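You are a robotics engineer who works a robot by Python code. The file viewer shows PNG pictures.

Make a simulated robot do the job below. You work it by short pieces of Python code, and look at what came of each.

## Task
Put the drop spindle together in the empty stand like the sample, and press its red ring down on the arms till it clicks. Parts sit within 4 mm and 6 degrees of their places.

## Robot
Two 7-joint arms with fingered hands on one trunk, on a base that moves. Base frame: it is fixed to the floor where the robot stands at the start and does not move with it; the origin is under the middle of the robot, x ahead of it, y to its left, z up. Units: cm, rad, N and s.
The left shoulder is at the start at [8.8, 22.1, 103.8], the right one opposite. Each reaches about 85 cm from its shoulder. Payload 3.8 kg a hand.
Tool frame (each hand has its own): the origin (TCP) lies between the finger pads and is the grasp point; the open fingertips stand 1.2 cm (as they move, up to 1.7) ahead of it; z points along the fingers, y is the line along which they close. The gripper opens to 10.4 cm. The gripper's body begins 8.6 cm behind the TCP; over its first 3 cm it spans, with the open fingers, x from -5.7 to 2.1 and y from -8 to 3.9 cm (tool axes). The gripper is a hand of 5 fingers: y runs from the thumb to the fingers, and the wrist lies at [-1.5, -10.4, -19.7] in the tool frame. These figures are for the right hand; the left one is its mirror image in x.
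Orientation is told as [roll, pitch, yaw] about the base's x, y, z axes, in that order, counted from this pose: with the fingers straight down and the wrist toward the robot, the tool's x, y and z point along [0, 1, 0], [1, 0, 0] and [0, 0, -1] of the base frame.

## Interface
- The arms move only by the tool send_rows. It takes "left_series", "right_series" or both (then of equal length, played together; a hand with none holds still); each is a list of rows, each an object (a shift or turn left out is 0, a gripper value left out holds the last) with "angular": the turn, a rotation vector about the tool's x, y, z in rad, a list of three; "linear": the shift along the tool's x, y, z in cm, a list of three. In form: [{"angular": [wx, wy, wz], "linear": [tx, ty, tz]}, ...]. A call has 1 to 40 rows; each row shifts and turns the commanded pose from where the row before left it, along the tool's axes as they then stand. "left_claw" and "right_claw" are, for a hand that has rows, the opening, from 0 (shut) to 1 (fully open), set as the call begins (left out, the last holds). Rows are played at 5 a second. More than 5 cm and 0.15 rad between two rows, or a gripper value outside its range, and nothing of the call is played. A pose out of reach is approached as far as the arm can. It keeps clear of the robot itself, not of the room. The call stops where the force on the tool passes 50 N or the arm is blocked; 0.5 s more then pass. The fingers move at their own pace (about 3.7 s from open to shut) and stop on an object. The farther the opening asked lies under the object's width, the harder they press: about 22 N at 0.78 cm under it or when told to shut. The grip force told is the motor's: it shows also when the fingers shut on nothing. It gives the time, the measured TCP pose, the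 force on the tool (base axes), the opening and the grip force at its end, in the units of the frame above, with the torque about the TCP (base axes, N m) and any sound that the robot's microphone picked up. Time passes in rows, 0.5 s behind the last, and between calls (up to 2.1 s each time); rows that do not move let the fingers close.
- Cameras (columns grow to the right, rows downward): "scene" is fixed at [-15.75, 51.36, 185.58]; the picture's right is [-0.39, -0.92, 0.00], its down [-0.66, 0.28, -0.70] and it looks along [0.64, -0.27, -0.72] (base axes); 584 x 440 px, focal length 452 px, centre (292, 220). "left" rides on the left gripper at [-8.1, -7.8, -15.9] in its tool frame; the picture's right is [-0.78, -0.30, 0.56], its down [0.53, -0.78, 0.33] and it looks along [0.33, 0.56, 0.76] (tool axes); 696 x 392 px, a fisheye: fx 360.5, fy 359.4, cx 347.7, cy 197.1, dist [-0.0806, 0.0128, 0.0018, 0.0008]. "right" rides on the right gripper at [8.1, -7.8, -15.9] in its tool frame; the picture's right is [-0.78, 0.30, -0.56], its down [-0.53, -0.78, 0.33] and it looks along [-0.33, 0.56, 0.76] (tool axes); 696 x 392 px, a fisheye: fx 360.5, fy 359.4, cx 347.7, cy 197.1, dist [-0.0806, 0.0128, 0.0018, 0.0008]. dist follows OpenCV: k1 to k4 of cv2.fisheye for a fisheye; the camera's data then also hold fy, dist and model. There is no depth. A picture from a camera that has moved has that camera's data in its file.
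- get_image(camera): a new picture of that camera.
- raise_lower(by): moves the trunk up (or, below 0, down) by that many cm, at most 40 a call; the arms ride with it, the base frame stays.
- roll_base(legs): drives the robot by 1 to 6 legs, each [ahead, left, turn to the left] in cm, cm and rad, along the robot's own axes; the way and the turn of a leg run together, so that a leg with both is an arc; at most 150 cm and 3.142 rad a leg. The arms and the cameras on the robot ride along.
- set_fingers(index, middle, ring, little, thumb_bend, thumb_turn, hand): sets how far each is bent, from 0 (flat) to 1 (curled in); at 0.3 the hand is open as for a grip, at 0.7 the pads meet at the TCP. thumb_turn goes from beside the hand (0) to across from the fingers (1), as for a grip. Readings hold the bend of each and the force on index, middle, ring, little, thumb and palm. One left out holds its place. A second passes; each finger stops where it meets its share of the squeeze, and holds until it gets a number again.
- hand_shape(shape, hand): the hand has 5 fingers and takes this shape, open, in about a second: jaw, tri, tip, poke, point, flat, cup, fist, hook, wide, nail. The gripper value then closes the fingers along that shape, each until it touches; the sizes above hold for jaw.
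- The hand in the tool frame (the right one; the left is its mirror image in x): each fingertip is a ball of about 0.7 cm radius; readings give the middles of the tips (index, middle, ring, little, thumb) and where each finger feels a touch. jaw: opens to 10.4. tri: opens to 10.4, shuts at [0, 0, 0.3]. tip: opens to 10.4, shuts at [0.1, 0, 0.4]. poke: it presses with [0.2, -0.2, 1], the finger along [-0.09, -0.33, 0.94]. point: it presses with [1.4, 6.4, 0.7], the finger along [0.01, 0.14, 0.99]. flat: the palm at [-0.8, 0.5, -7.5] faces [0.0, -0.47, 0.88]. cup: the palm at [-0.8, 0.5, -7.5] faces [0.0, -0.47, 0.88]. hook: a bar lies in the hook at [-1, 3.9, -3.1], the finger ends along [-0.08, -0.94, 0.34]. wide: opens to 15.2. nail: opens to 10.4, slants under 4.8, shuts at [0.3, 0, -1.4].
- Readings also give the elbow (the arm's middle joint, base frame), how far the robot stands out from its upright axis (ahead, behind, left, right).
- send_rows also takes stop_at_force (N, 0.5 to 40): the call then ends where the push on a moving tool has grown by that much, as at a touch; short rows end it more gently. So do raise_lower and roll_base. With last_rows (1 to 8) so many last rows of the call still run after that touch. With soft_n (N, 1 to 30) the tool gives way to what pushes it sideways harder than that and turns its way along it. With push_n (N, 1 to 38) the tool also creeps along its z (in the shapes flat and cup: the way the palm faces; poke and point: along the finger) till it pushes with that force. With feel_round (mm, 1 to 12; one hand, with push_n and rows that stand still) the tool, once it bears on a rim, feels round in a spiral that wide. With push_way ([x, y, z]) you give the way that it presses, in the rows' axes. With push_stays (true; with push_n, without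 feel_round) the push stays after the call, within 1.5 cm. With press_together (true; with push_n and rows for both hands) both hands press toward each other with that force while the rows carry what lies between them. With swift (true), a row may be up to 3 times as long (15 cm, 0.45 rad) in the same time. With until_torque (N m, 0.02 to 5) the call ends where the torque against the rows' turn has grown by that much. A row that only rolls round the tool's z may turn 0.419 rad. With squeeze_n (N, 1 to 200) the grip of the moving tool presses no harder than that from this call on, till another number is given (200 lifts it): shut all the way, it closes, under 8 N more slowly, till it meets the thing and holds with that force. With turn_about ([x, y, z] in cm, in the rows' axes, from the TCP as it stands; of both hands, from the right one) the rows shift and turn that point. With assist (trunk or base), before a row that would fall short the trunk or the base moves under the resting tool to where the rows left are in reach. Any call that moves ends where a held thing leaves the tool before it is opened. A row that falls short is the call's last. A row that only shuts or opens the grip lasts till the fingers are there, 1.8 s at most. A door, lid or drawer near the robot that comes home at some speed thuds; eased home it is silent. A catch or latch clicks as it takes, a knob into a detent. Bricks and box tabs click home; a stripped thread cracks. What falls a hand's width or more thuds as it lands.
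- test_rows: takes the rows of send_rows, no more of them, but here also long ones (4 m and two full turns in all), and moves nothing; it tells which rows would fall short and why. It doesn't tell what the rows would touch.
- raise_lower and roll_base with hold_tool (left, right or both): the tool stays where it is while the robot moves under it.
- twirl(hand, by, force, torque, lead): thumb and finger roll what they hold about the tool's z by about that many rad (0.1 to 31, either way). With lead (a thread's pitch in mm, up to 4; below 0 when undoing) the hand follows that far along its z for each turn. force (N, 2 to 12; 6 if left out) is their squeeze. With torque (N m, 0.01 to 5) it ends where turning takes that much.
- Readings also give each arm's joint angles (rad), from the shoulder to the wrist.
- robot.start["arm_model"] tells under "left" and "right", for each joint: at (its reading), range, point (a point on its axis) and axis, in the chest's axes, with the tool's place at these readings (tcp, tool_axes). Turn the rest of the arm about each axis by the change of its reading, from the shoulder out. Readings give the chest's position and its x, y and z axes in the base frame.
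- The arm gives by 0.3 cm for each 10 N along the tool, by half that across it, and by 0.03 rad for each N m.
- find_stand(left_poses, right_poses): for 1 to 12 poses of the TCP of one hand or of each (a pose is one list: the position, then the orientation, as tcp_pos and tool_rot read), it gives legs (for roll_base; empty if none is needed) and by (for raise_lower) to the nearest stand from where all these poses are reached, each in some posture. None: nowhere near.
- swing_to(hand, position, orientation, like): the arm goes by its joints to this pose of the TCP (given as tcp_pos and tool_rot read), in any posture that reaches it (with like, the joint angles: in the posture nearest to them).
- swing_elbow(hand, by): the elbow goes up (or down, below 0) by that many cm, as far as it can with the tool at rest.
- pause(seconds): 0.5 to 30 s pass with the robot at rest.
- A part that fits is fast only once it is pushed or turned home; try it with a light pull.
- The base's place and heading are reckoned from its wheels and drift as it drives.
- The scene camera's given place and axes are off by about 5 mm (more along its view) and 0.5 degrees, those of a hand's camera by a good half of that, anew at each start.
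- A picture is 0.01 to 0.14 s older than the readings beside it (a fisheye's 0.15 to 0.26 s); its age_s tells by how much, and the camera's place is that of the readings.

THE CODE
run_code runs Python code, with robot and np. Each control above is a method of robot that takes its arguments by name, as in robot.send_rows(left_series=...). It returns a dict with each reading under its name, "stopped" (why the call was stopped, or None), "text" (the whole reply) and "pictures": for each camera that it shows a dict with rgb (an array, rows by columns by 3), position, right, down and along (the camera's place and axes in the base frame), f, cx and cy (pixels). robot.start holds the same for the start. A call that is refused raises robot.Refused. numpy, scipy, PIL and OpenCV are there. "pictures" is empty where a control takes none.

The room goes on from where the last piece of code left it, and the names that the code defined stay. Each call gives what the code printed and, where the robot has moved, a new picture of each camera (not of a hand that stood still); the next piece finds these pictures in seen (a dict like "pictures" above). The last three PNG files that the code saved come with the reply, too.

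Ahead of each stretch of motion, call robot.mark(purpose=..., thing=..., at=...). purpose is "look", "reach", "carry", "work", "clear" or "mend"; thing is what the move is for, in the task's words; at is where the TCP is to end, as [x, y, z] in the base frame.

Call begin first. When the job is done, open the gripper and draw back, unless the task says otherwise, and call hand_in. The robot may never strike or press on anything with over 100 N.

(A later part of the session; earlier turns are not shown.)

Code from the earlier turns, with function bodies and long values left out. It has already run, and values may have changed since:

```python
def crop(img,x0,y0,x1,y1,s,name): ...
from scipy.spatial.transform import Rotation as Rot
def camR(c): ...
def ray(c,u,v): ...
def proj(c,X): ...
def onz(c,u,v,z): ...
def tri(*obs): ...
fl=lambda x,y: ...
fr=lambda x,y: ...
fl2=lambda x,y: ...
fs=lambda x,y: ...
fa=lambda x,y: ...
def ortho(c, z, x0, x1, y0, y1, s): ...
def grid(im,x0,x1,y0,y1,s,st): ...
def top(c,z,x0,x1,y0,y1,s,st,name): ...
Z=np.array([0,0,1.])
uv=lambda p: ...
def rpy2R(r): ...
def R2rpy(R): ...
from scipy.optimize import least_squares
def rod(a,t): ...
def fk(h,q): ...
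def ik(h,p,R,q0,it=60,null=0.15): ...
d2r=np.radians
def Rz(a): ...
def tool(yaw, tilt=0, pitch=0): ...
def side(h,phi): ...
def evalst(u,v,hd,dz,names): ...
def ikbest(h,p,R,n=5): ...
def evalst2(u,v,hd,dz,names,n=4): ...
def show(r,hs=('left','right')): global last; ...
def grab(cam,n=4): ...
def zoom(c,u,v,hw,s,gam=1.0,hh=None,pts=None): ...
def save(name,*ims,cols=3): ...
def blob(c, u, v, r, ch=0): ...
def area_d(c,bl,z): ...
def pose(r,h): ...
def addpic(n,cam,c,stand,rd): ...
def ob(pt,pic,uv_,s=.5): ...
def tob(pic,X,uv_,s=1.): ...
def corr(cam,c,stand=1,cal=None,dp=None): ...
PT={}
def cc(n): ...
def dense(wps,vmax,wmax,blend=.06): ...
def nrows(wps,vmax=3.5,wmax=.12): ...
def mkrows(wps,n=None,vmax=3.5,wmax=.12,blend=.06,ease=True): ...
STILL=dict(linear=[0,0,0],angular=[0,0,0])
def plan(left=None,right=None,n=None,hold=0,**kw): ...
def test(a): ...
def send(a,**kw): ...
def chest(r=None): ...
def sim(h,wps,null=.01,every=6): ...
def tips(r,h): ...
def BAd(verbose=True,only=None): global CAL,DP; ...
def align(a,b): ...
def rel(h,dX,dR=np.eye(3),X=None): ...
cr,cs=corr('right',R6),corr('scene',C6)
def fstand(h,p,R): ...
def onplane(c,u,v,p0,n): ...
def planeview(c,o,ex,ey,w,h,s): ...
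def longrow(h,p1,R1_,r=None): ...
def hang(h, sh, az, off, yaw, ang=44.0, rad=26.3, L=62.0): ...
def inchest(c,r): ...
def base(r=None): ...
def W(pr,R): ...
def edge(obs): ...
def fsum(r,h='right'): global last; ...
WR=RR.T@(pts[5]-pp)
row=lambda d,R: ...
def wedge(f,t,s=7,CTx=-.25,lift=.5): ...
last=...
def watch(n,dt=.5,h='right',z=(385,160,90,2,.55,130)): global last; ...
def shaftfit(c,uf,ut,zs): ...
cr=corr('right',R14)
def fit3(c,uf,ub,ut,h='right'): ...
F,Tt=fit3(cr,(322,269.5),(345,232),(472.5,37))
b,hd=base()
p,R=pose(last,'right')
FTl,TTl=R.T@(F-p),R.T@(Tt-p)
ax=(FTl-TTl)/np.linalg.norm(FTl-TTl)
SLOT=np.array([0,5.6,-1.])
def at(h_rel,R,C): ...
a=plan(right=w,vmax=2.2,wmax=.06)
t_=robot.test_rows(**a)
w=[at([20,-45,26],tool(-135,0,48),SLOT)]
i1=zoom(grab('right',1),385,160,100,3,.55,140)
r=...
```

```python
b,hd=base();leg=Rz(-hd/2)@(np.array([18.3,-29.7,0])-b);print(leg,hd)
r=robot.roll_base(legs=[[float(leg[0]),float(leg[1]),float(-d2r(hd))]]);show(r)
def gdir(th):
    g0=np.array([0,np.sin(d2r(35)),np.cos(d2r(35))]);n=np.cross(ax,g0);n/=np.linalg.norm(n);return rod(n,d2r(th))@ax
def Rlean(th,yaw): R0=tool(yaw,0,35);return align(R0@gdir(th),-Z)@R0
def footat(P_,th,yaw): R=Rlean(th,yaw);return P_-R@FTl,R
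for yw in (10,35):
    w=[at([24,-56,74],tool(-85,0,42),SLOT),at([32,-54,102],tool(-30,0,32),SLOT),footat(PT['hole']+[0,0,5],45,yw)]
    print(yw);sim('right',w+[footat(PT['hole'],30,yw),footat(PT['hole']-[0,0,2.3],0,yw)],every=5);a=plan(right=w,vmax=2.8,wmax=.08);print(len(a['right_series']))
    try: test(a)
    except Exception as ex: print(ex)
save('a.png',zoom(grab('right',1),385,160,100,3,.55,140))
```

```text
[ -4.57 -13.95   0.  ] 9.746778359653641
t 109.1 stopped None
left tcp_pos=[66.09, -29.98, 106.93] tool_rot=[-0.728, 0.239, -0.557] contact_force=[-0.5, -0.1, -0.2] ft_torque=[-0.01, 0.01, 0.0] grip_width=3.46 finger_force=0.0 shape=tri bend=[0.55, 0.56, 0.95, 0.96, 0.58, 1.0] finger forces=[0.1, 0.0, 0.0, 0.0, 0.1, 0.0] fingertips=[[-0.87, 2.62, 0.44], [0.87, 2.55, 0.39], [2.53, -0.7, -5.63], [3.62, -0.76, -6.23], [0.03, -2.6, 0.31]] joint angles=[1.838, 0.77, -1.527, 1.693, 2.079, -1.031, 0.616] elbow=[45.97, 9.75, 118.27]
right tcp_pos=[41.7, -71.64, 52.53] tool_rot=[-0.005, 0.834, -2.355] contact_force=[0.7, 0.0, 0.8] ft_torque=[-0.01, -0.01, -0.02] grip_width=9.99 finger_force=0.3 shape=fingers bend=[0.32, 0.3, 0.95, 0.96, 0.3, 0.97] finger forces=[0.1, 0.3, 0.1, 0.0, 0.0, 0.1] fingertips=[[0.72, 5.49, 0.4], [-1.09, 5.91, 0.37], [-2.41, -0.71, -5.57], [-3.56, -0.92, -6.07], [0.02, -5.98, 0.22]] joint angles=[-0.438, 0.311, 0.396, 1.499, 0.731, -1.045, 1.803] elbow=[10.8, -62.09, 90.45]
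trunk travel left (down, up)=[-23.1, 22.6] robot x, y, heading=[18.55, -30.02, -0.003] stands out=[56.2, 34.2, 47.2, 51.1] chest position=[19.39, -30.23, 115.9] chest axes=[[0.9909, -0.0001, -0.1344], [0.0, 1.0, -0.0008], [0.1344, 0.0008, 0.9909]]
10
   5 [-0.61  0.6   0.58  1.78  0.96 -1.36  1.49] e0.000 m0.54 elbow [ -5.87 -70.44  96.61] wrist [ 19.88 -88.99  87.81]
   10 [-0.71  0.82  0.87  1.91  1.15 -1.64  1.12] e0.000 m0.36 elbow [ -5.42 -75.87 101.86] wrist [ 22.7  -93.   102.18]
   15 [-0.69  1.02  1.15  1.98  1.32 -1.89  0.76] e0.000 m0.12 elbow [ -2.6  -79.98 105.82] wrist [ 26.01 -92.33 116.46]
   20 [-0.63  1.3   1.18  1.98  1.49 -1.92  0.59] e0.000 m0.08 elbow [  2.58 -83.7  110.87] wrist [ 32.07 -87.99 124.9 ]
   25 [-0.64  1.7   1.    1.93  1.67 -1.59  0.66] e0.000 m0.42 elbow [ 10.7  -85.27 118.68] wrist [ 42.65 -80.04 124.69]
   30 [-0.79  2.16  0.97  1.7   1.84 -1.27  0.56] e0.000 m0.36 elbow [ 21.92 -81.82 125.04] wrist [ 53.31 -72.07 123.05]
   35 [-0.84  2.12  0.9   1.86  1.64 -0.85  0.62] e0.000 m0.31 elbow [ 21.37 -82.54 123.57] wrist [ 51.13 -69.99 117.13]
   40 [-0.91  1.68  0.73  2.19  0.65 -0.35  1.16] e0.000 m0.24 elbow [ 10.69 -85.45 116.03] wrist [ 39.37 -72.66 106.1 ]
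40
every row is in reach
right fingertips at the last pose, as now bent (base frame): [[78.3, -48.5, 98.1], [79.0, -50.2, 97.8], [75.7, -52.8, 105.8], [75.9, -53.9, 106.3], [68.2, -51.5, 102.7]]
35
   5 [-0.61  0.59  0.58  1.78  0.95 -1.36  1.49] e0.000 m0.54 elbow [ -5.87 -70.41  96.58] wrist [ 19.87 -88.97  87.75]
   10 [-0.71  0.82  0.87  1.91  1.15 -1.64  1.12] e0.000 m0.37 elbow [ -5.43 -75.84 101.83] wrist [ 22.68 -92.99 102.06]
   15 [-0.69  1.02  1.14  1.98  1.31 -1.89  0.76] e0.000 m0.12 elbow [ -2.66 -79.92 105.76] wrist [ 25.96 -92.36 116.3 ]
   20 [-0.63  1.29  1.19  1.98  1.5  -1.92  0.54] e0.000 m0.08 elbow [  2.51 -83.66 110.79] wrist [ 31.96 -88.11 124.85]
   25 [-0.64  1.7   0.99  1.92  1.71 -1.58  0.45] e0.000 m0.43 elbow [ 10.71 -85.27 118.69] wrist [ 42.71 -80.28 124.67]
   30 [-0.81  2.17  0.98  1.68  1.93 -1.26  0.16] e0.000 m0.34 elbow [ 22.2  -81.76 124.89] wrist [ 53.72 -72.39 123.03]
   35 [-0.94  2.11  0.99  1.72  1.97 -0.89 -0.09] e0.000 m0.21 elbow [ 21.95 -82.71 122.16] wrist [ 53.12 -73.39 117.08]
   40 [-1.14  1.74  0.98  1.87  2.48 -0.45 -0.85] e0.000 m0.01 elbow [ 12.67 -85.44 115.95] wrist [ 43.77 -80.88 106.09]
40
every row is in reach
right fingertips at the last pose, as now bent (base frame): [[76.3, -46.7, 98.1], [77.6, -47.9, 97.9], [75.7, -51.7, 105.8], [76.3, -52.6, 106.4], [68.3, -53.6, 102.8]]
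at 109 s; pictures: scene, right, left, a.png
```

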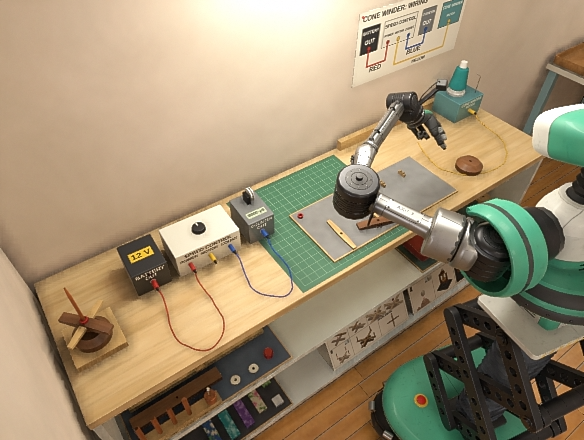

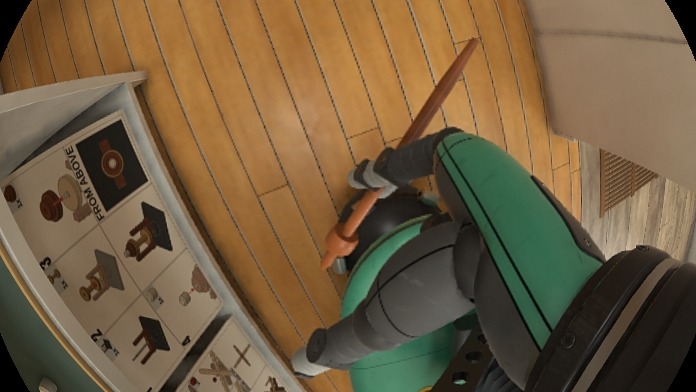

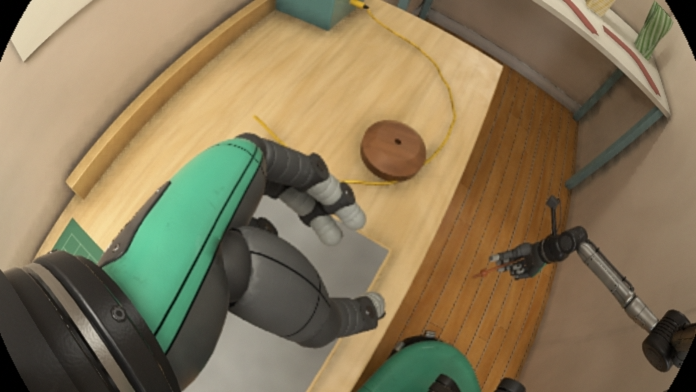

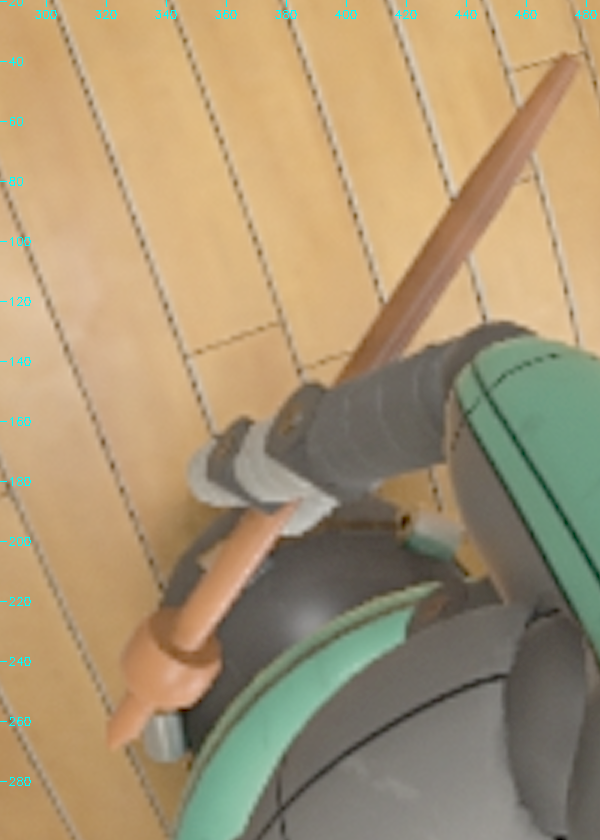

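```python
w=[at([24,-56,74],tool(-85,0,40),SLOT),at([33,-53,101],tool(-30,0,29),SLOT),footat(PT['hole']+[0,0,4],45,10)]
robot.mark(purpose='carry',thing='spindle shaft',at=[float(x) for x in w[-1][0]])
r=send(plan(right=w,n=38,hold=2))
L15,R15,C15=grab('left'),grab('right'),grab('scene');st15=last;cl,cr=corr('left',L15),corr('right',R15)
p,R=pose(last,'right');e=np.array([p+R@FTl,p+R@TTl,PT['hole']]);print(proj(cl,e),proj(cr,e))
save('a.png',zoom(cl,*proj(cl,e[[0,2]]).mean(0),35,8,.8,pts=e),zoom(cr,*proj(cr,e[[0,2]]).mean(0),35,8,.8,pts=e))
save('b.png',zoom(cl,400,100,100,4,.8,pts=e))
```

```text
t 117.1 stopped None
right tcp_pos=[73.54, -50.23, 99.55] tool_rot=[0.061, 0.401, 0.203] contact_force=[0.5, 0.0, 0.8] mean force=[0.23, 0.19, -0.21] ft_torque=[0.0, 0.0, 0.03] grip_width=9.99 finger_force=0.0 shape=fingers bend=[0.32, 0.3, 0.95, 0.96, 0.3, 0.97] finger forces=[0.2, 0.2, 0.0, 0.0, 0.0, 0.0] fingertips=[[0.72, 5.49, 0.4], [-1.09, 5.91, 0.37], [-2.41, -0.71, -5.57], [-3.56, -0.92, -6.07], [0.02, -5.98, 0.22]] joint angles=[-0.948, 2.393, 1.056, 1.499, 1.874, -1.197, 0.478] elbow=[44.31, -70.15, 124.69]
right joints allow a turn about the tool's z of=[0.873, -1.047] trunk travel left (down, up)=[-23.1, 22.6] robot x, y, heading=[18.54, -30.02, -0.003] stands out=[64.1, 34.2, 47.1, 47.9] chest position=[19.23, -30.25, 115.89] chest axes=[[0.991, 0.0, -0.1337], [0.0, 1.0, 0.0001], [0.1337, -0.0001, 0.991]]
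[[409.3  125.55]
 [315.74   4.23]
 [399.4  140.57]] [[322.44 270.29]
 [474.41  39.34]
 [312.23 261.53]]
at 117 s; pictures: scene, right, a.png, b.png
```

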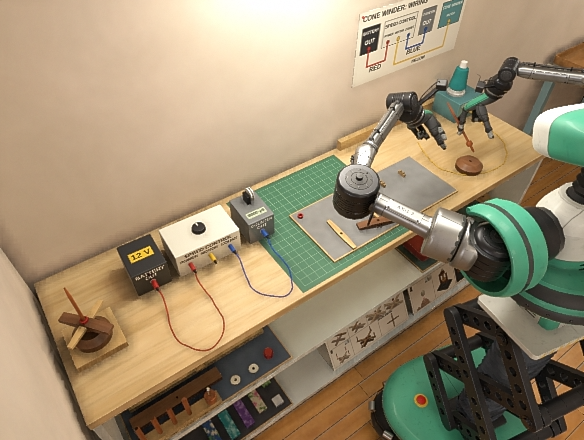

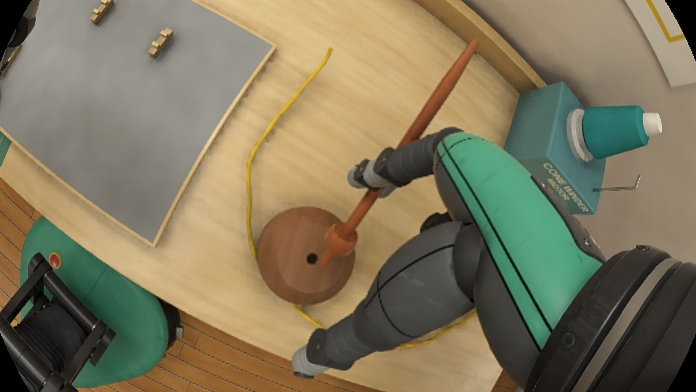

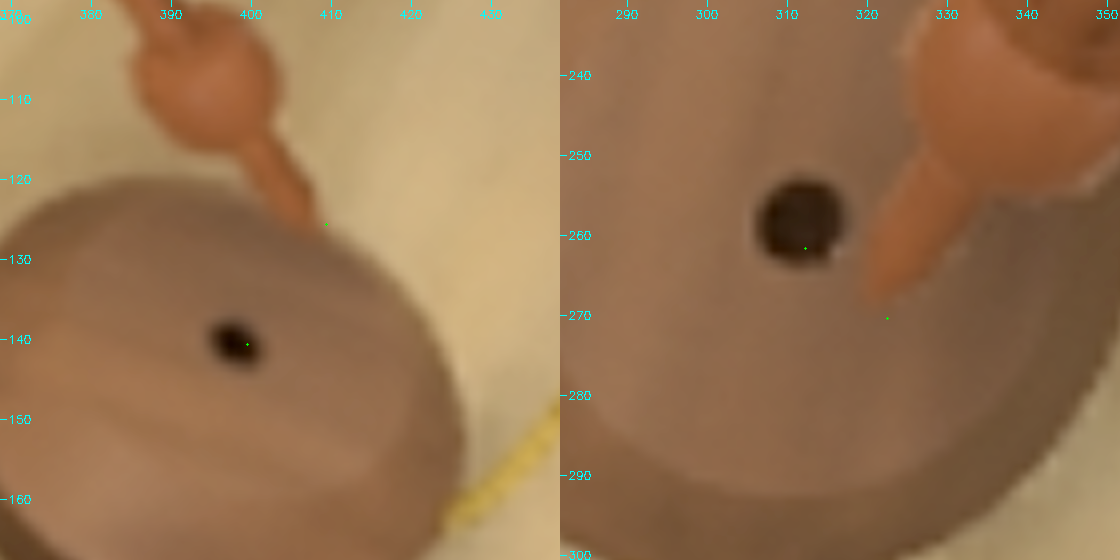

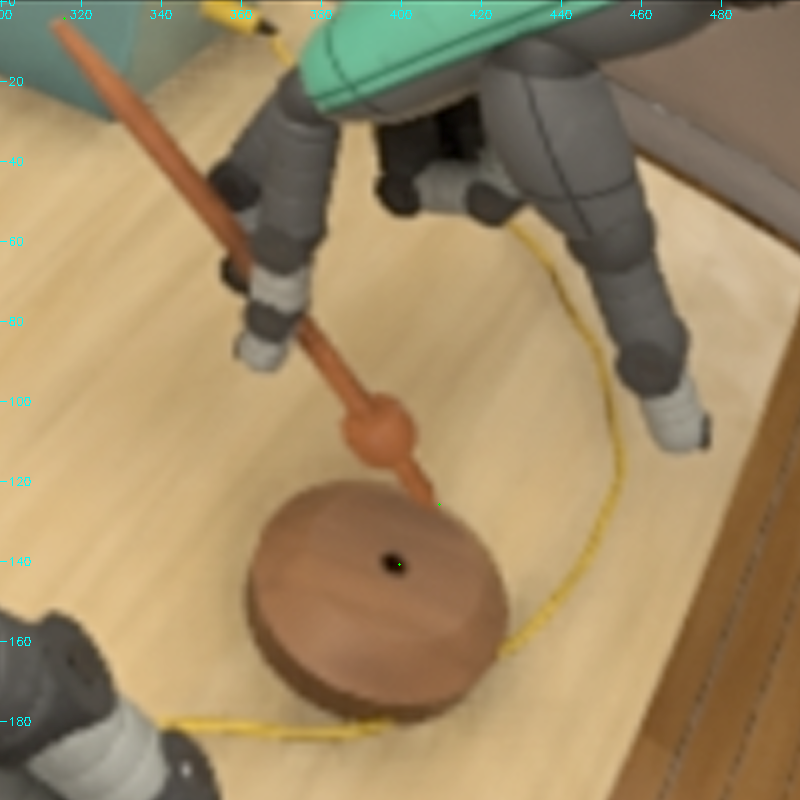

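```python
def stereo(ul,ur): X,e=tri((cl,*ul[:2]),(cr,*ur[:2]));return X,e
H,e1=stereo(blob(cl,398,140.6,7),blob(cr,311.6,258.3,8));F,e2=stereo((407.3,126),(321.7,267.8));Tt,e3=stereo((314.3,4.8),(474.3,39.3))
print(H,e1,F,e2,Tt,e3,np.linalg.norm(Tt-F),np.degrees(np.arccos((Tt-F)[2]/np.linalg.norm(Tt-F))))
def erect(F,Tt,th):
    d=(Tt-F)/np.linalg.norm(Tt-F);n=np.cross(d,Z);n/=np.linalg.norm(n);return rod(n,np.arccos(d[2])-d2r(th))
def about(h,X,dX,dR,n):
    p,R=pose(last,h);rv=Rot.from_matrix(dR).as_rotvec();rows=[]
    for i in range(1,n+1):
        p1,R1_=rel(h,np.array(dX)*i/n,Rot.from_rotvec(rv*i/n).as_matrix(),X)
        rows.append(dict(linear=[float(a) for a in R.T@(p1-p)],angular=[float(a) for a in Rot.from_matrix(R.T@R1_).as_rotvec()]));p,R=p1,R1_
    return rows
def look():
    global cl,cr,cs
    cl,cr,cs=corr('left',grab('left')),corr('right',grab('right')),corr('scene',grab('scene'))
dR=erect(F,Tt,28)
r=send({'right_series':about('right',F,H+[0,0,.5]-F,dR,9)+[STILL]*2});look()
e=np.array([H+[0,0,.5],H+[0,0,.5]+dR@(Tt-F),H])
save('a.png',zoom(cl,*proj(cl,e[0])[0],20,12,.7,pts=e),zoom(cr,*proj(cr,e[0])[0],20,12,.7,pts=e),zoom(cs,*proj(cs,e[0])[0],20,12,.7,pts=e),zoom(cl,*proj(cl,e[1])[0],20,12,pts=e),zoom(cr,*proj(cr,e[1])[0],20,12,pts=e),zoom(cs,*proj(cs,e[1])[0],20,12,pts=e))
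```

```text
[ 73.21 -52.13  88.48] [0.03, 0.03] [ 72.94 -52.11  92.1 ] [0.02, 0.02] [ 85.14 -46.32 105.56] [0.01, 0.01] 19.067680153700437 45.09340953254899
t 119.4 stopped None
right tcp_pos=[71.93, -51.37, 96.45] tool_rot=[0.134, 0.111, 0.221] contact_force=[0.3, -0.3, -0.5] mean force=[-0.36, -0.09, 0.5] ft_torque=[-0.01, 0.02, -0.06] grip_width=9.99 finger_force=0.3 shape=fingers bend=[0.32, 0.3, 0.95, 0.96, 0.3, 0.97] finger forces=[0.2, 0.1, 0.0, 0.0, 0.0, 0.1] fingertips=[[0.72, 5.49, 0.4], [-1.09, 5.91, 0.37], [-2.41, -0.71, -5.57], [-3.56, -0.92, -6.07], [0.02, -5.98, 0.22]] joint angles=[-0.852, 2.117, 0.908, 1.864, 1.613, -0.829, 0.639] elbow=[38.57, -75.92, 123.45]
right joints allow a turn about the tool's z of=[1.571, -1.745] trunk travel left (down, up)=[-23.1, 22.6] robot x, y, heading=[18.54, -30.02, -0.003] stands out=[61.8, 34.2, 47.1, 53.6] chest position=[19.24, -30.24, 115.89] chest axes=[[0.991, 0.0, -0.1337], [0.0, 1.0, 0.0], [0.1337, 0.0, 0.991]]
at 119 s; pictures: scene, right, a.png
```

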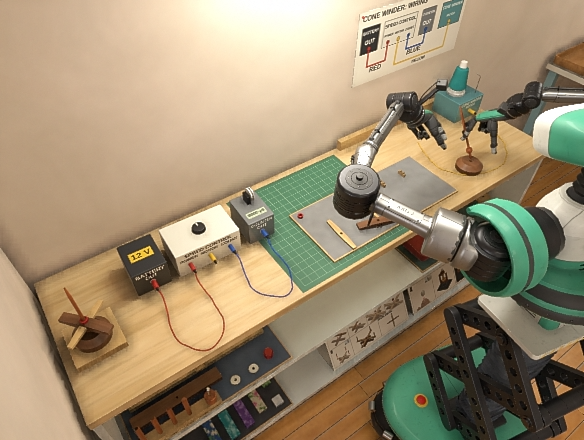

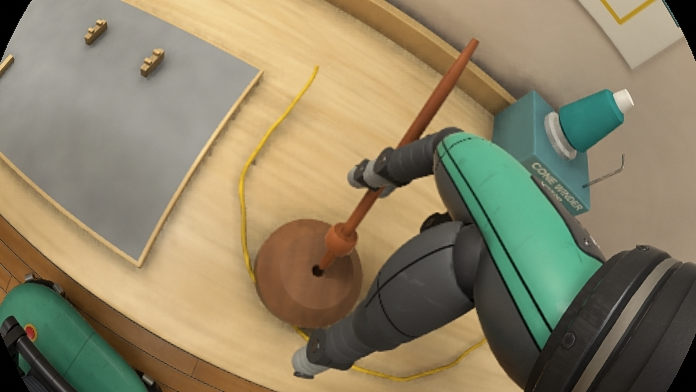

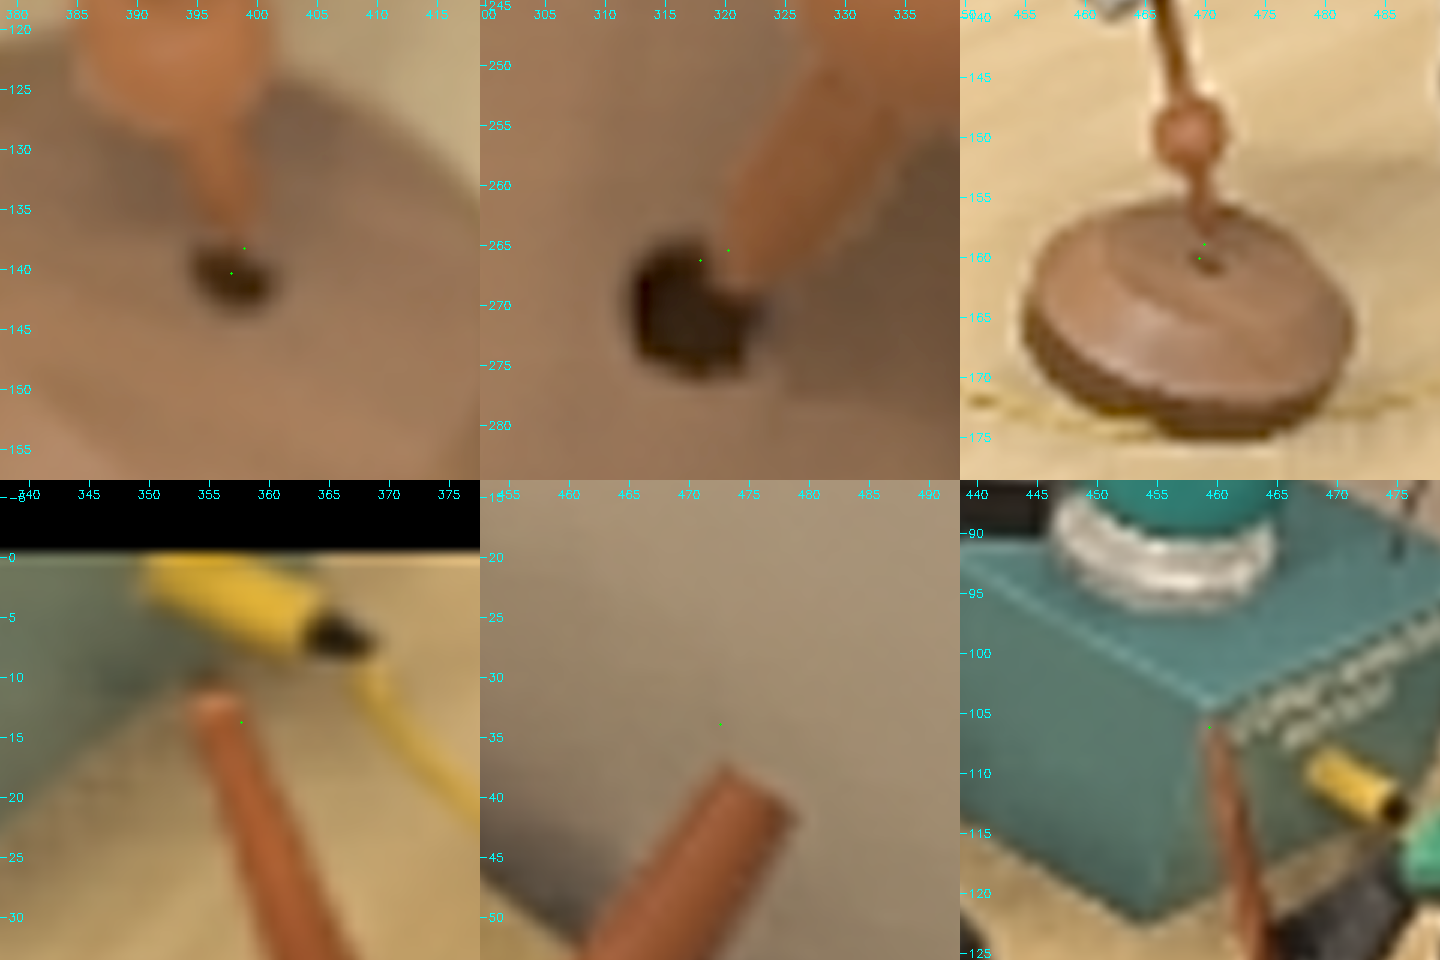

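```python
def pin(c,X,uv_):
    # shift the camera across its ray so that X falls on uv_
    o,d=ray(c,*uv_[:2]);c=dict(c);v=X-o;c['position']=o+v-(v@d)*d;return c
cl=pin(cl,H,(397.8,140.5));cr=pin(cr,H,(317.4,270.4))
F,e2=stereo((398,137.3),(320.8,268.3));Tt,e3=stereo((355.6,12.2),(475.8,39.7))
print(F-H,e2,Tt-F,e3,np.linalg.norm(Tt-F),np.degrees(np.arccos((Tt-F)[2]/np.linalg.norm(Tt-F))))
p,R=pose(last,'right');print(R.T@(F-p),R.T@(Tt-p))
for th in (15,0):
    q=rel('right',H-[0,0,.9 if th else 2.3]-F,erect(F,Tt,th),F);print(th,q[0]+np.array(last['right_fingertips'])@q[1].T,'wrist',uv(q[0]+q[1]@WR))
```

```text
[ 0.16 -0.02  0.53] [0.03, 0.03] [ 8.33  3.67 16.69] [0.01, 0.01] 19.010893840473717 28.611227455891687
[-2.03  2.05  7.06] [  2.06   9.08 -10.13]
15 [[ 75.37 -50.09  94.98]
 [ 76.21 -51.73  94.74]
 [ 69.65 -55.62  99.5 ]
 [ 69.68 -56.87  99.76]
 [ 64.42 -53.29  93.64]] wrist [ 44.7  -70.96 112.3 ]
0 [[ 73.53 -50.9   94.06]
 [ 74.42 -52.52  93.85]
 [ 66.97 -56.81  96.49]
 [ 66.95 -58.07  96.61]
 [ 63.25 -53.8   89.83]] wrist [ 38.97 -72.12 105.88]
at 119 s; pictures: none, as the robot has not moved
```

```python
def pathrows(h,X,steps):
    p,R=pose(last,h);rows=[]
    for dX,dR in steps:
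        p1,R1_=rel(h,dX,dR,X);rows.append(dict(linear=[float(a) for a in R.T@(p1-p)],angular=[float(a) for a in Rot.from_matrix(R.T@R1_).as_rotvec()]));p,R=p1,R1_
    return rows
ell=(Tt-F)*[1,1,0];ell/=np.linalg.norm(ell)
steps=[(H-Z*d-ell*max(d,0)*np.tan(d2r(th))*.7-F,erect(F,Tt,th)) for d,th in [(-.25,28.5),(.05,28),(.3,27),(.45,25),(.55,23),(.65,21),(.75,19),(.85,17)]]
r=robot.send_rows(right_series=pathrows('right',F,steps)+[STILL]*2,stop_at_force=4);fsum(r);look()
e=np.array([F+steps[-1][0]+steps[-1][1]@(Tt-F)*s/19 for s in(0,2.4,4.3,19)]+[H])
def views(e,i=(1,3),hw=20,s=12,g=.7): save('a.png',*[zoom(c,*proj(c,e[k])[0],hw,s,g,pts=e) for k in i for c in(cl,cr,cs)])
views(e,hw=30,s=8)
```

```text
121.6 None bend [0.32, 0.3, 0.95, 0.96, 0.3, 0.97] F [0.1, 0.2, 0.0, 0.0, 0.1, 0.0] tips [[0.72, 5.49, 0.4], [-1.09, 5.91, 0.37], [-2.41, -0.71, -5.57]] touch None force [0.5, 0.3, -0.2] None
at 122 s; pictures: scene, right, a.png
```

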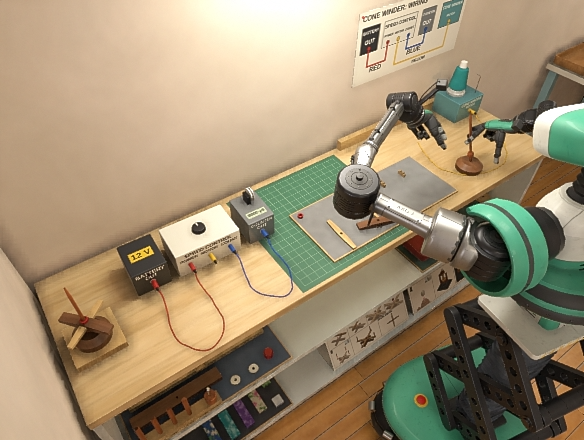

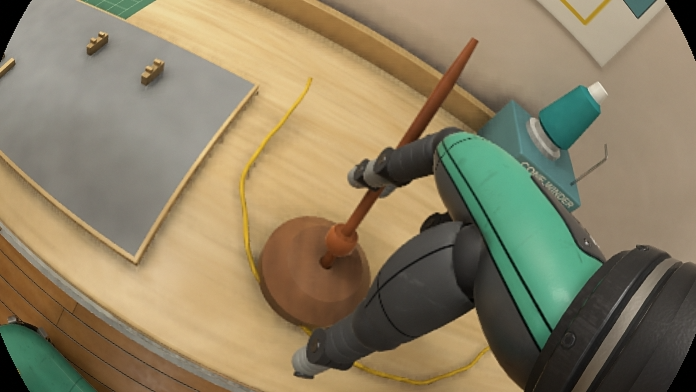

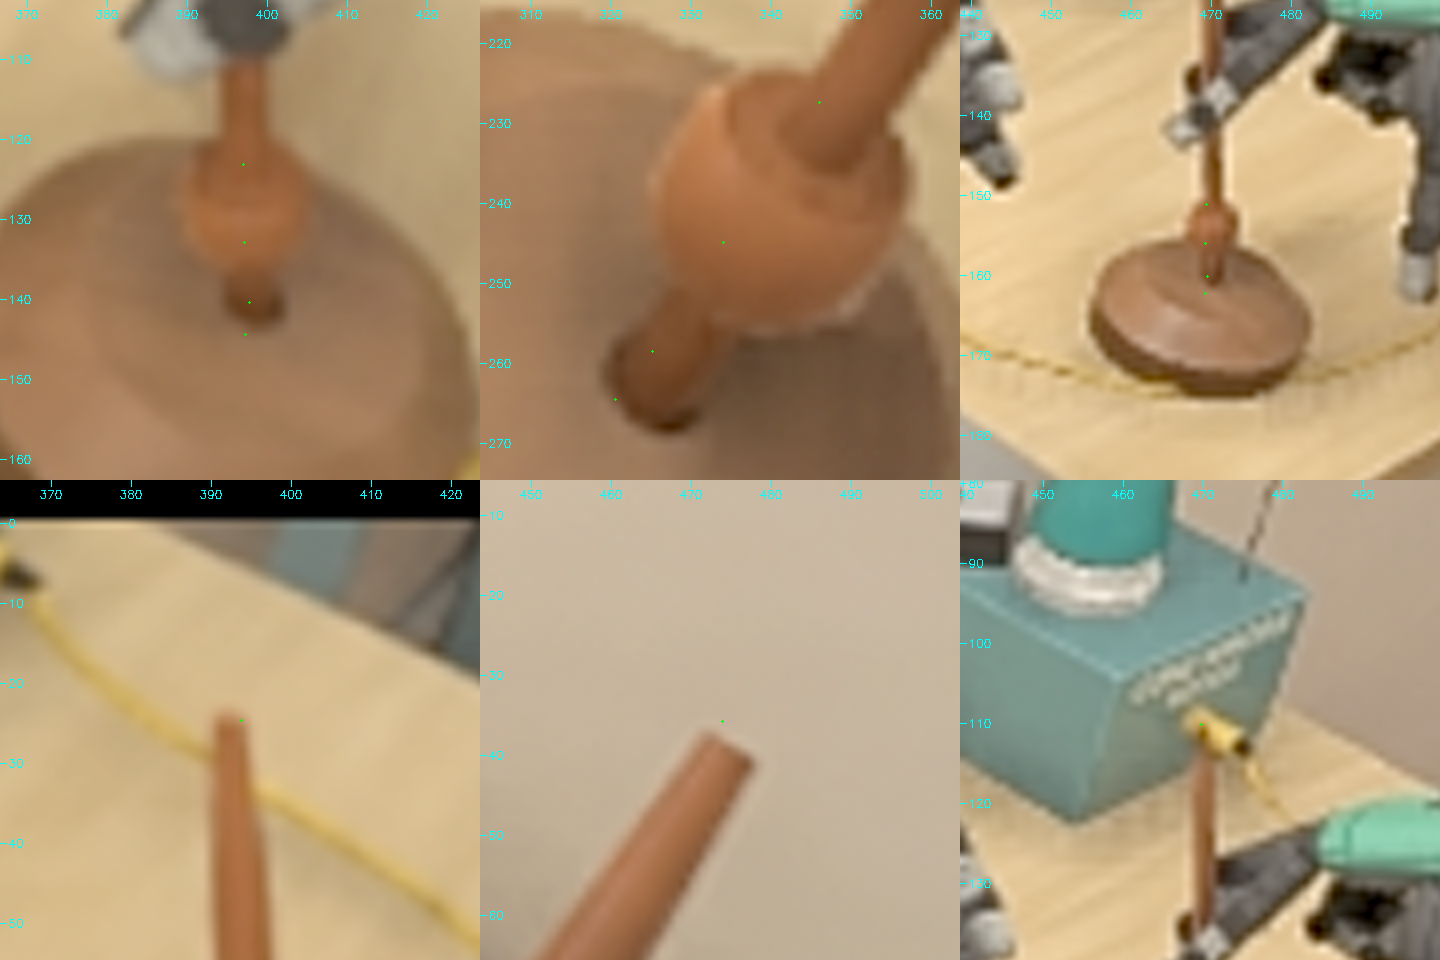

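```python
cl=pin(cl,H,(398.2,140.5));cr=pin(cr,H,(325.3,262.3));Tt,e3=stereo((392.2,25),(475.2,39.2));d=(Tt-H)/np.linalg.norm(Tt-H);th0=np.degrees(np.arccos(d[2]));print(Tt-H,e3,19-np.linalg.norm(Tt-H),th0)
steps=[(-Z*dz,erect(H,Tt,th)) for dz,th in [(.03,15),(.08,12.5),(.14,10),(.22,7.5),(.33,5),(.5,2.5),(.7,.7),(1.,0),(1.3,0),(1.55,0)]]
r=robot.send_rows(right_series=pathrows('right',H,steps)+[STILL]*2,stop_at_force=3);fsum(r);look()
e=np.array([H+Z*(s-2.4) for s in(0,2.4,4.3,19)]);views(e,hw=30,s=8)
```

```text
[ 5.1   2.21 17.26] [0.07, 0.07] 0.8667275416605875 17.86396560471989
124.2 None bend [0.32, 0.3, 0.95, 0.96, 0.3, 0.97] F [0.0, 0.1, 0.0, 0.0, 0.1, 0.1] tips [[0.72, 5.49, 0.4], [-1.09, 5.91, 0.37], [-2.41, -0.71, -5.57]] touch None force [-0.6, 0.1, 1.0] None
at 124 s; pictures: scene, right, a.png
```

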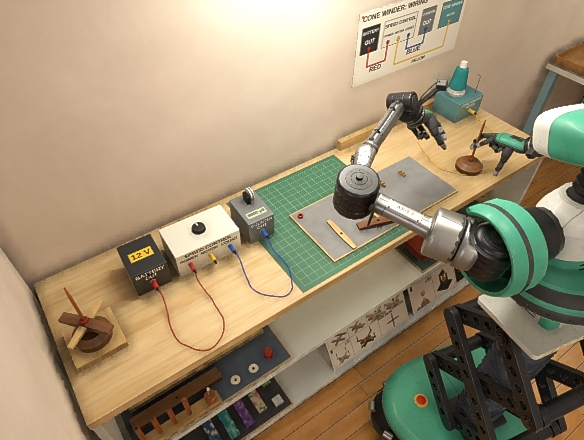

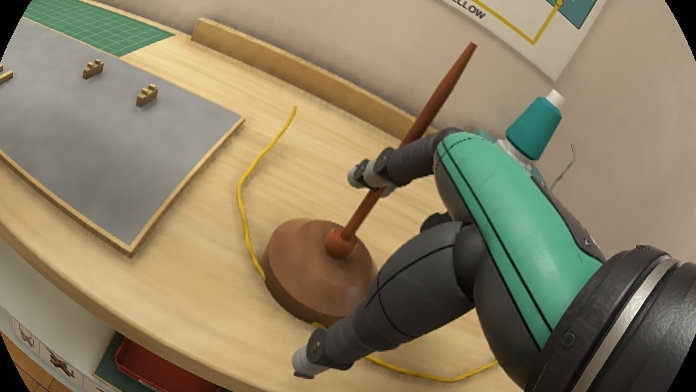

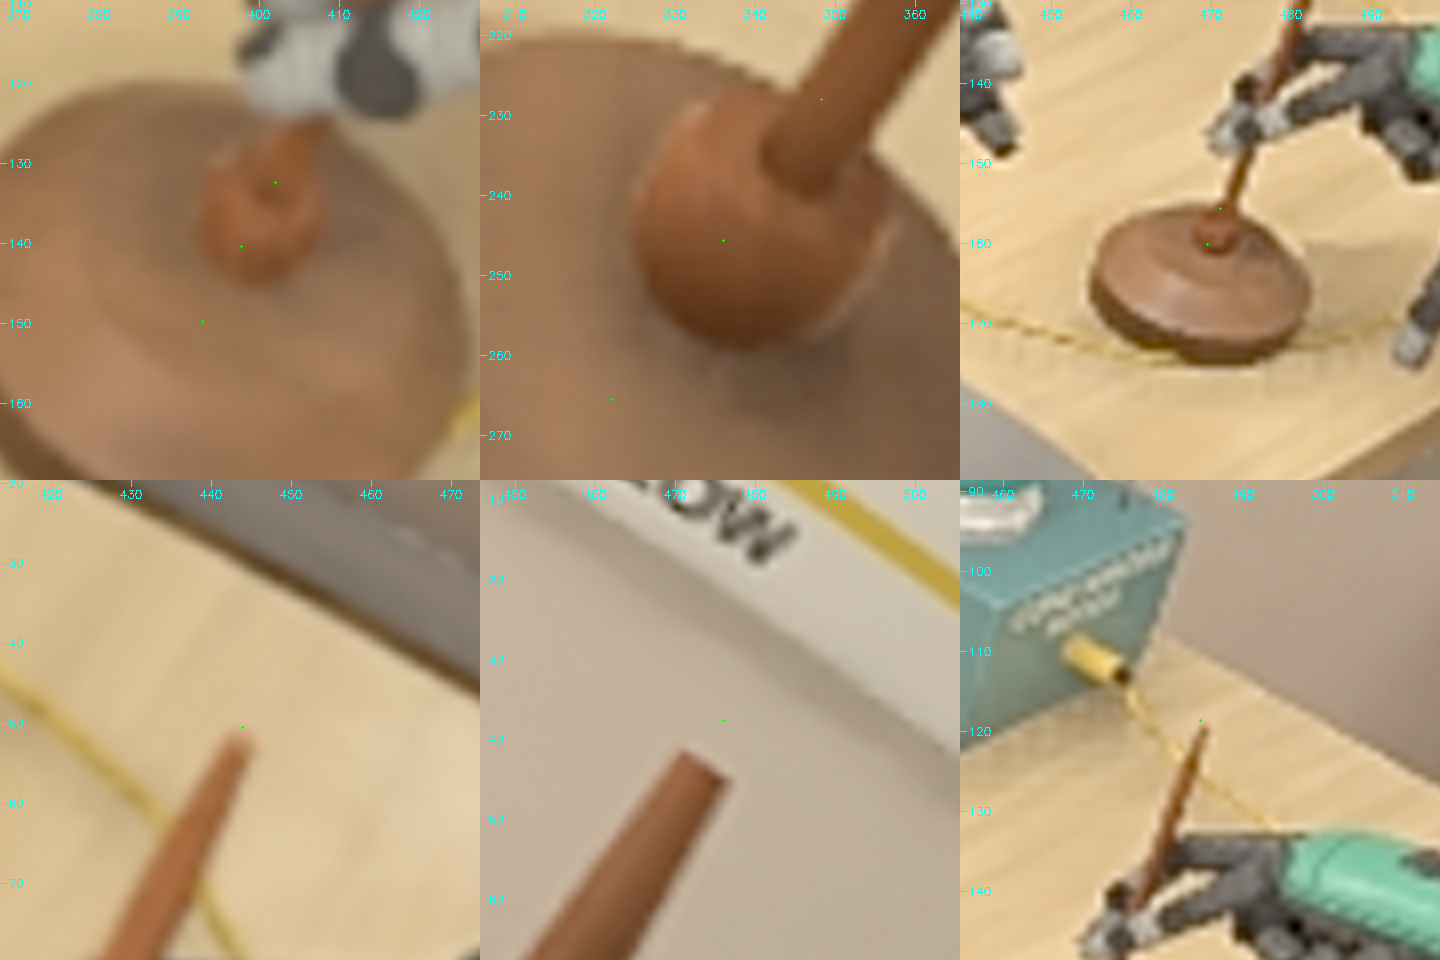

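```python
robot.mark(purpose='clear',thing='spindle shaft',at=[60,-56,104])
r=robot.set_fingers(hand='right',index=.48,middle=.23);fsum(r);look();views(e,hw=30,s=8)
save('b.png',zoom(cl,440,110,80,4,.7),zoom(cr,400,170,80,4,.7))
```

```text
125.5 None bend [0.38, 0.23, 0.95, 0.96, 0.3, 0.97] F [0.1, 0.0, 0.0, 0.0, 0.0, 0.0] tips [[0.59, 4.7, 0.57], [-1.08, 7.15, 0.2], [-2.41, -0.71, -5.57]] touch None force [0.4, 0.3, -0.2] None
at 125 s; pictures: scene, right, a.png, b.png
```

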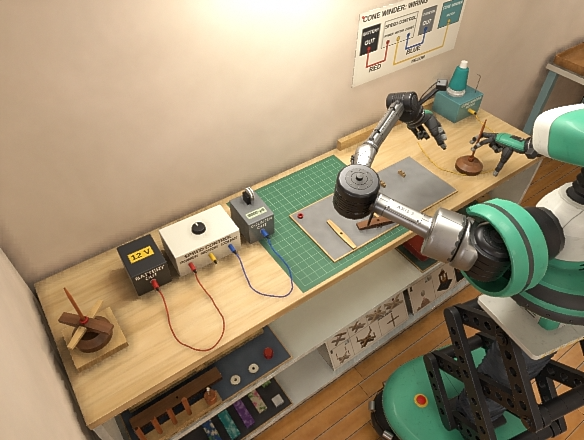

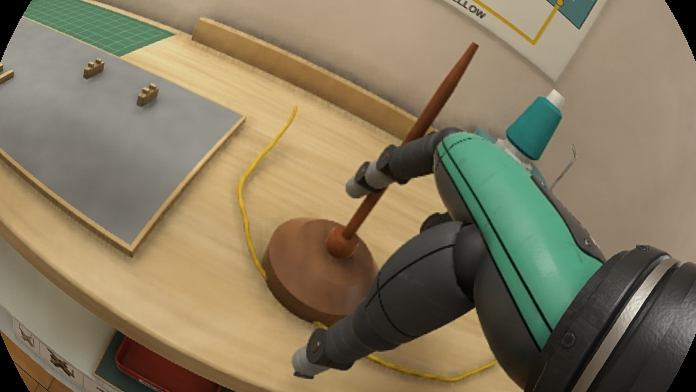

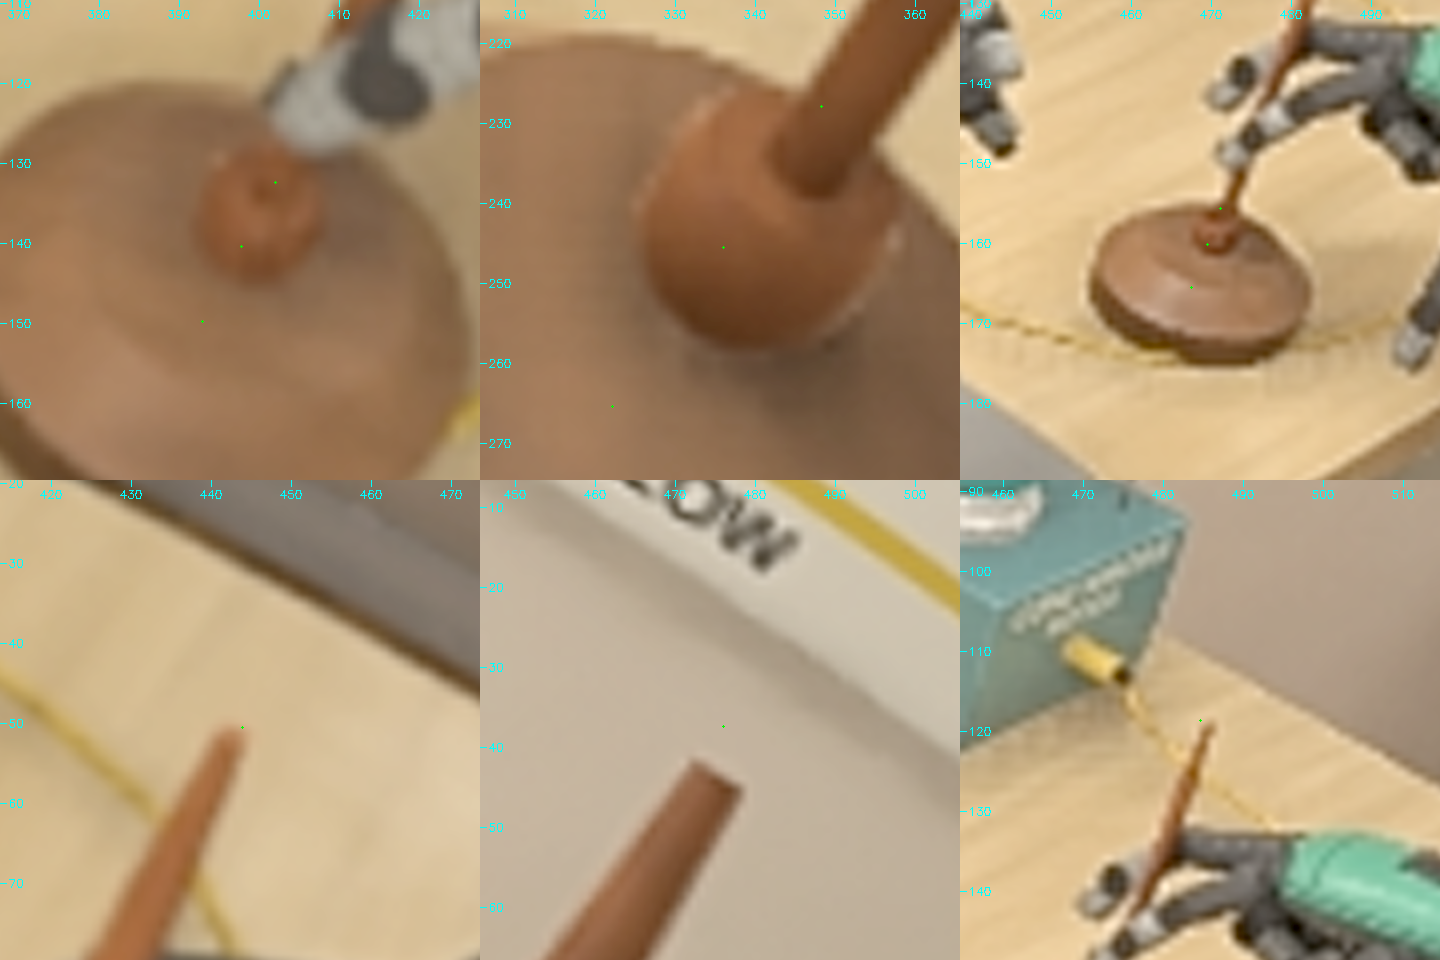

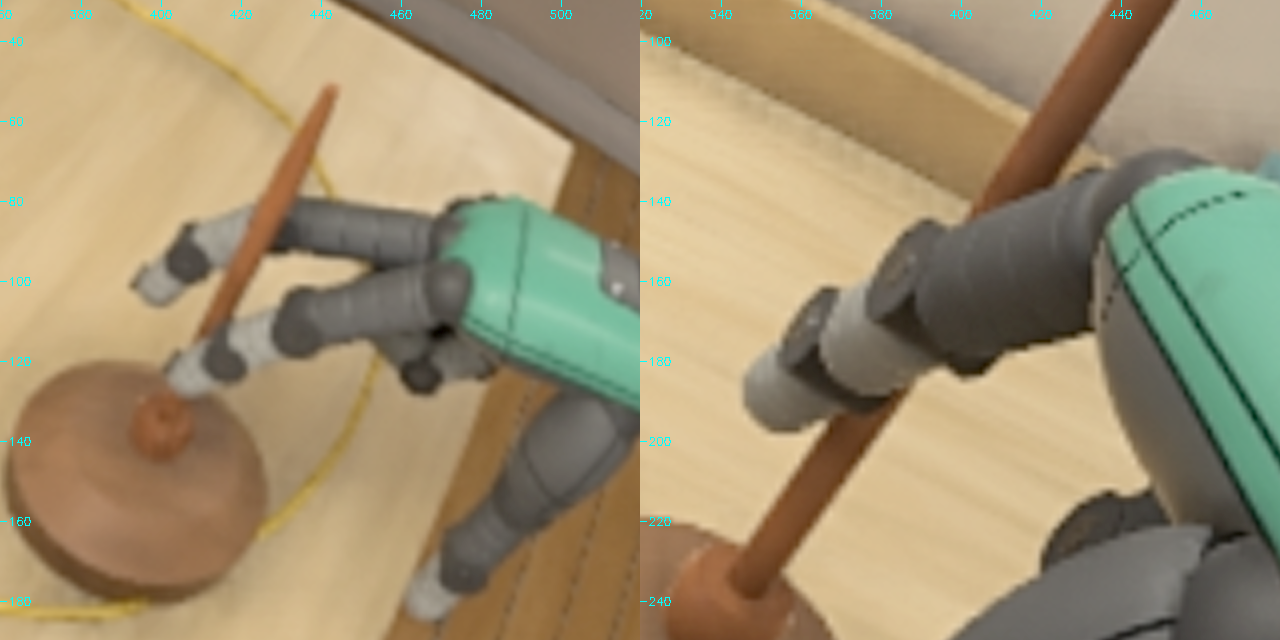

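```python
r=robot.pause(seconds=1.);T=fsum(r);look();p,R=pose(last,'right')
rodT=onz(cr,474.8,44,105.)[:2];rodB=onz(cr,347,233.5,90.3)[:2];print(rodT,rodB,H)
for n,q in [('index tip',last['right_fingertips'][0]),('middle tip',last['right_fingertips'][1]),('middle PIP',[-1.2,6,-4.2]),('middle MCP',[-1.2,2.9,-7.8])]: print(n,(p+R@q)[:2]-rodB,(p+R@q)[2])
save('b.png',zoom(cl,440,110,80,4,.7),zoom(cr,400,190,80,4,.7))
```

```text
126.5 None bend [0.46, 0.23, 0.95, 0.96, 0.3, 0.97] F [0.0, 0.0, 0.1, 0.0, 0.0, 0.0] tips [[0.63, 3.78, 0.43], [-1.08, 7.15, 0.2], [-2.41, -0.71, -5.57]] touch None force [-0.4, -1.1, 0.1] None
[ 46.44 -51.12] [ 72.71 -52.27] [ 73.21 -52.13  88.48]
index tip [-0.84  0.92] 93.34991439999186
middle tip [ 2.62 -0.1 ] 94.48406629591224
middle PIP [ 0.22 -1.75] 97.97860818932774
middle MCP [-3.72 -3.43] 100.03361060501047
at 126 s; pictures: scene, right, b.png
```

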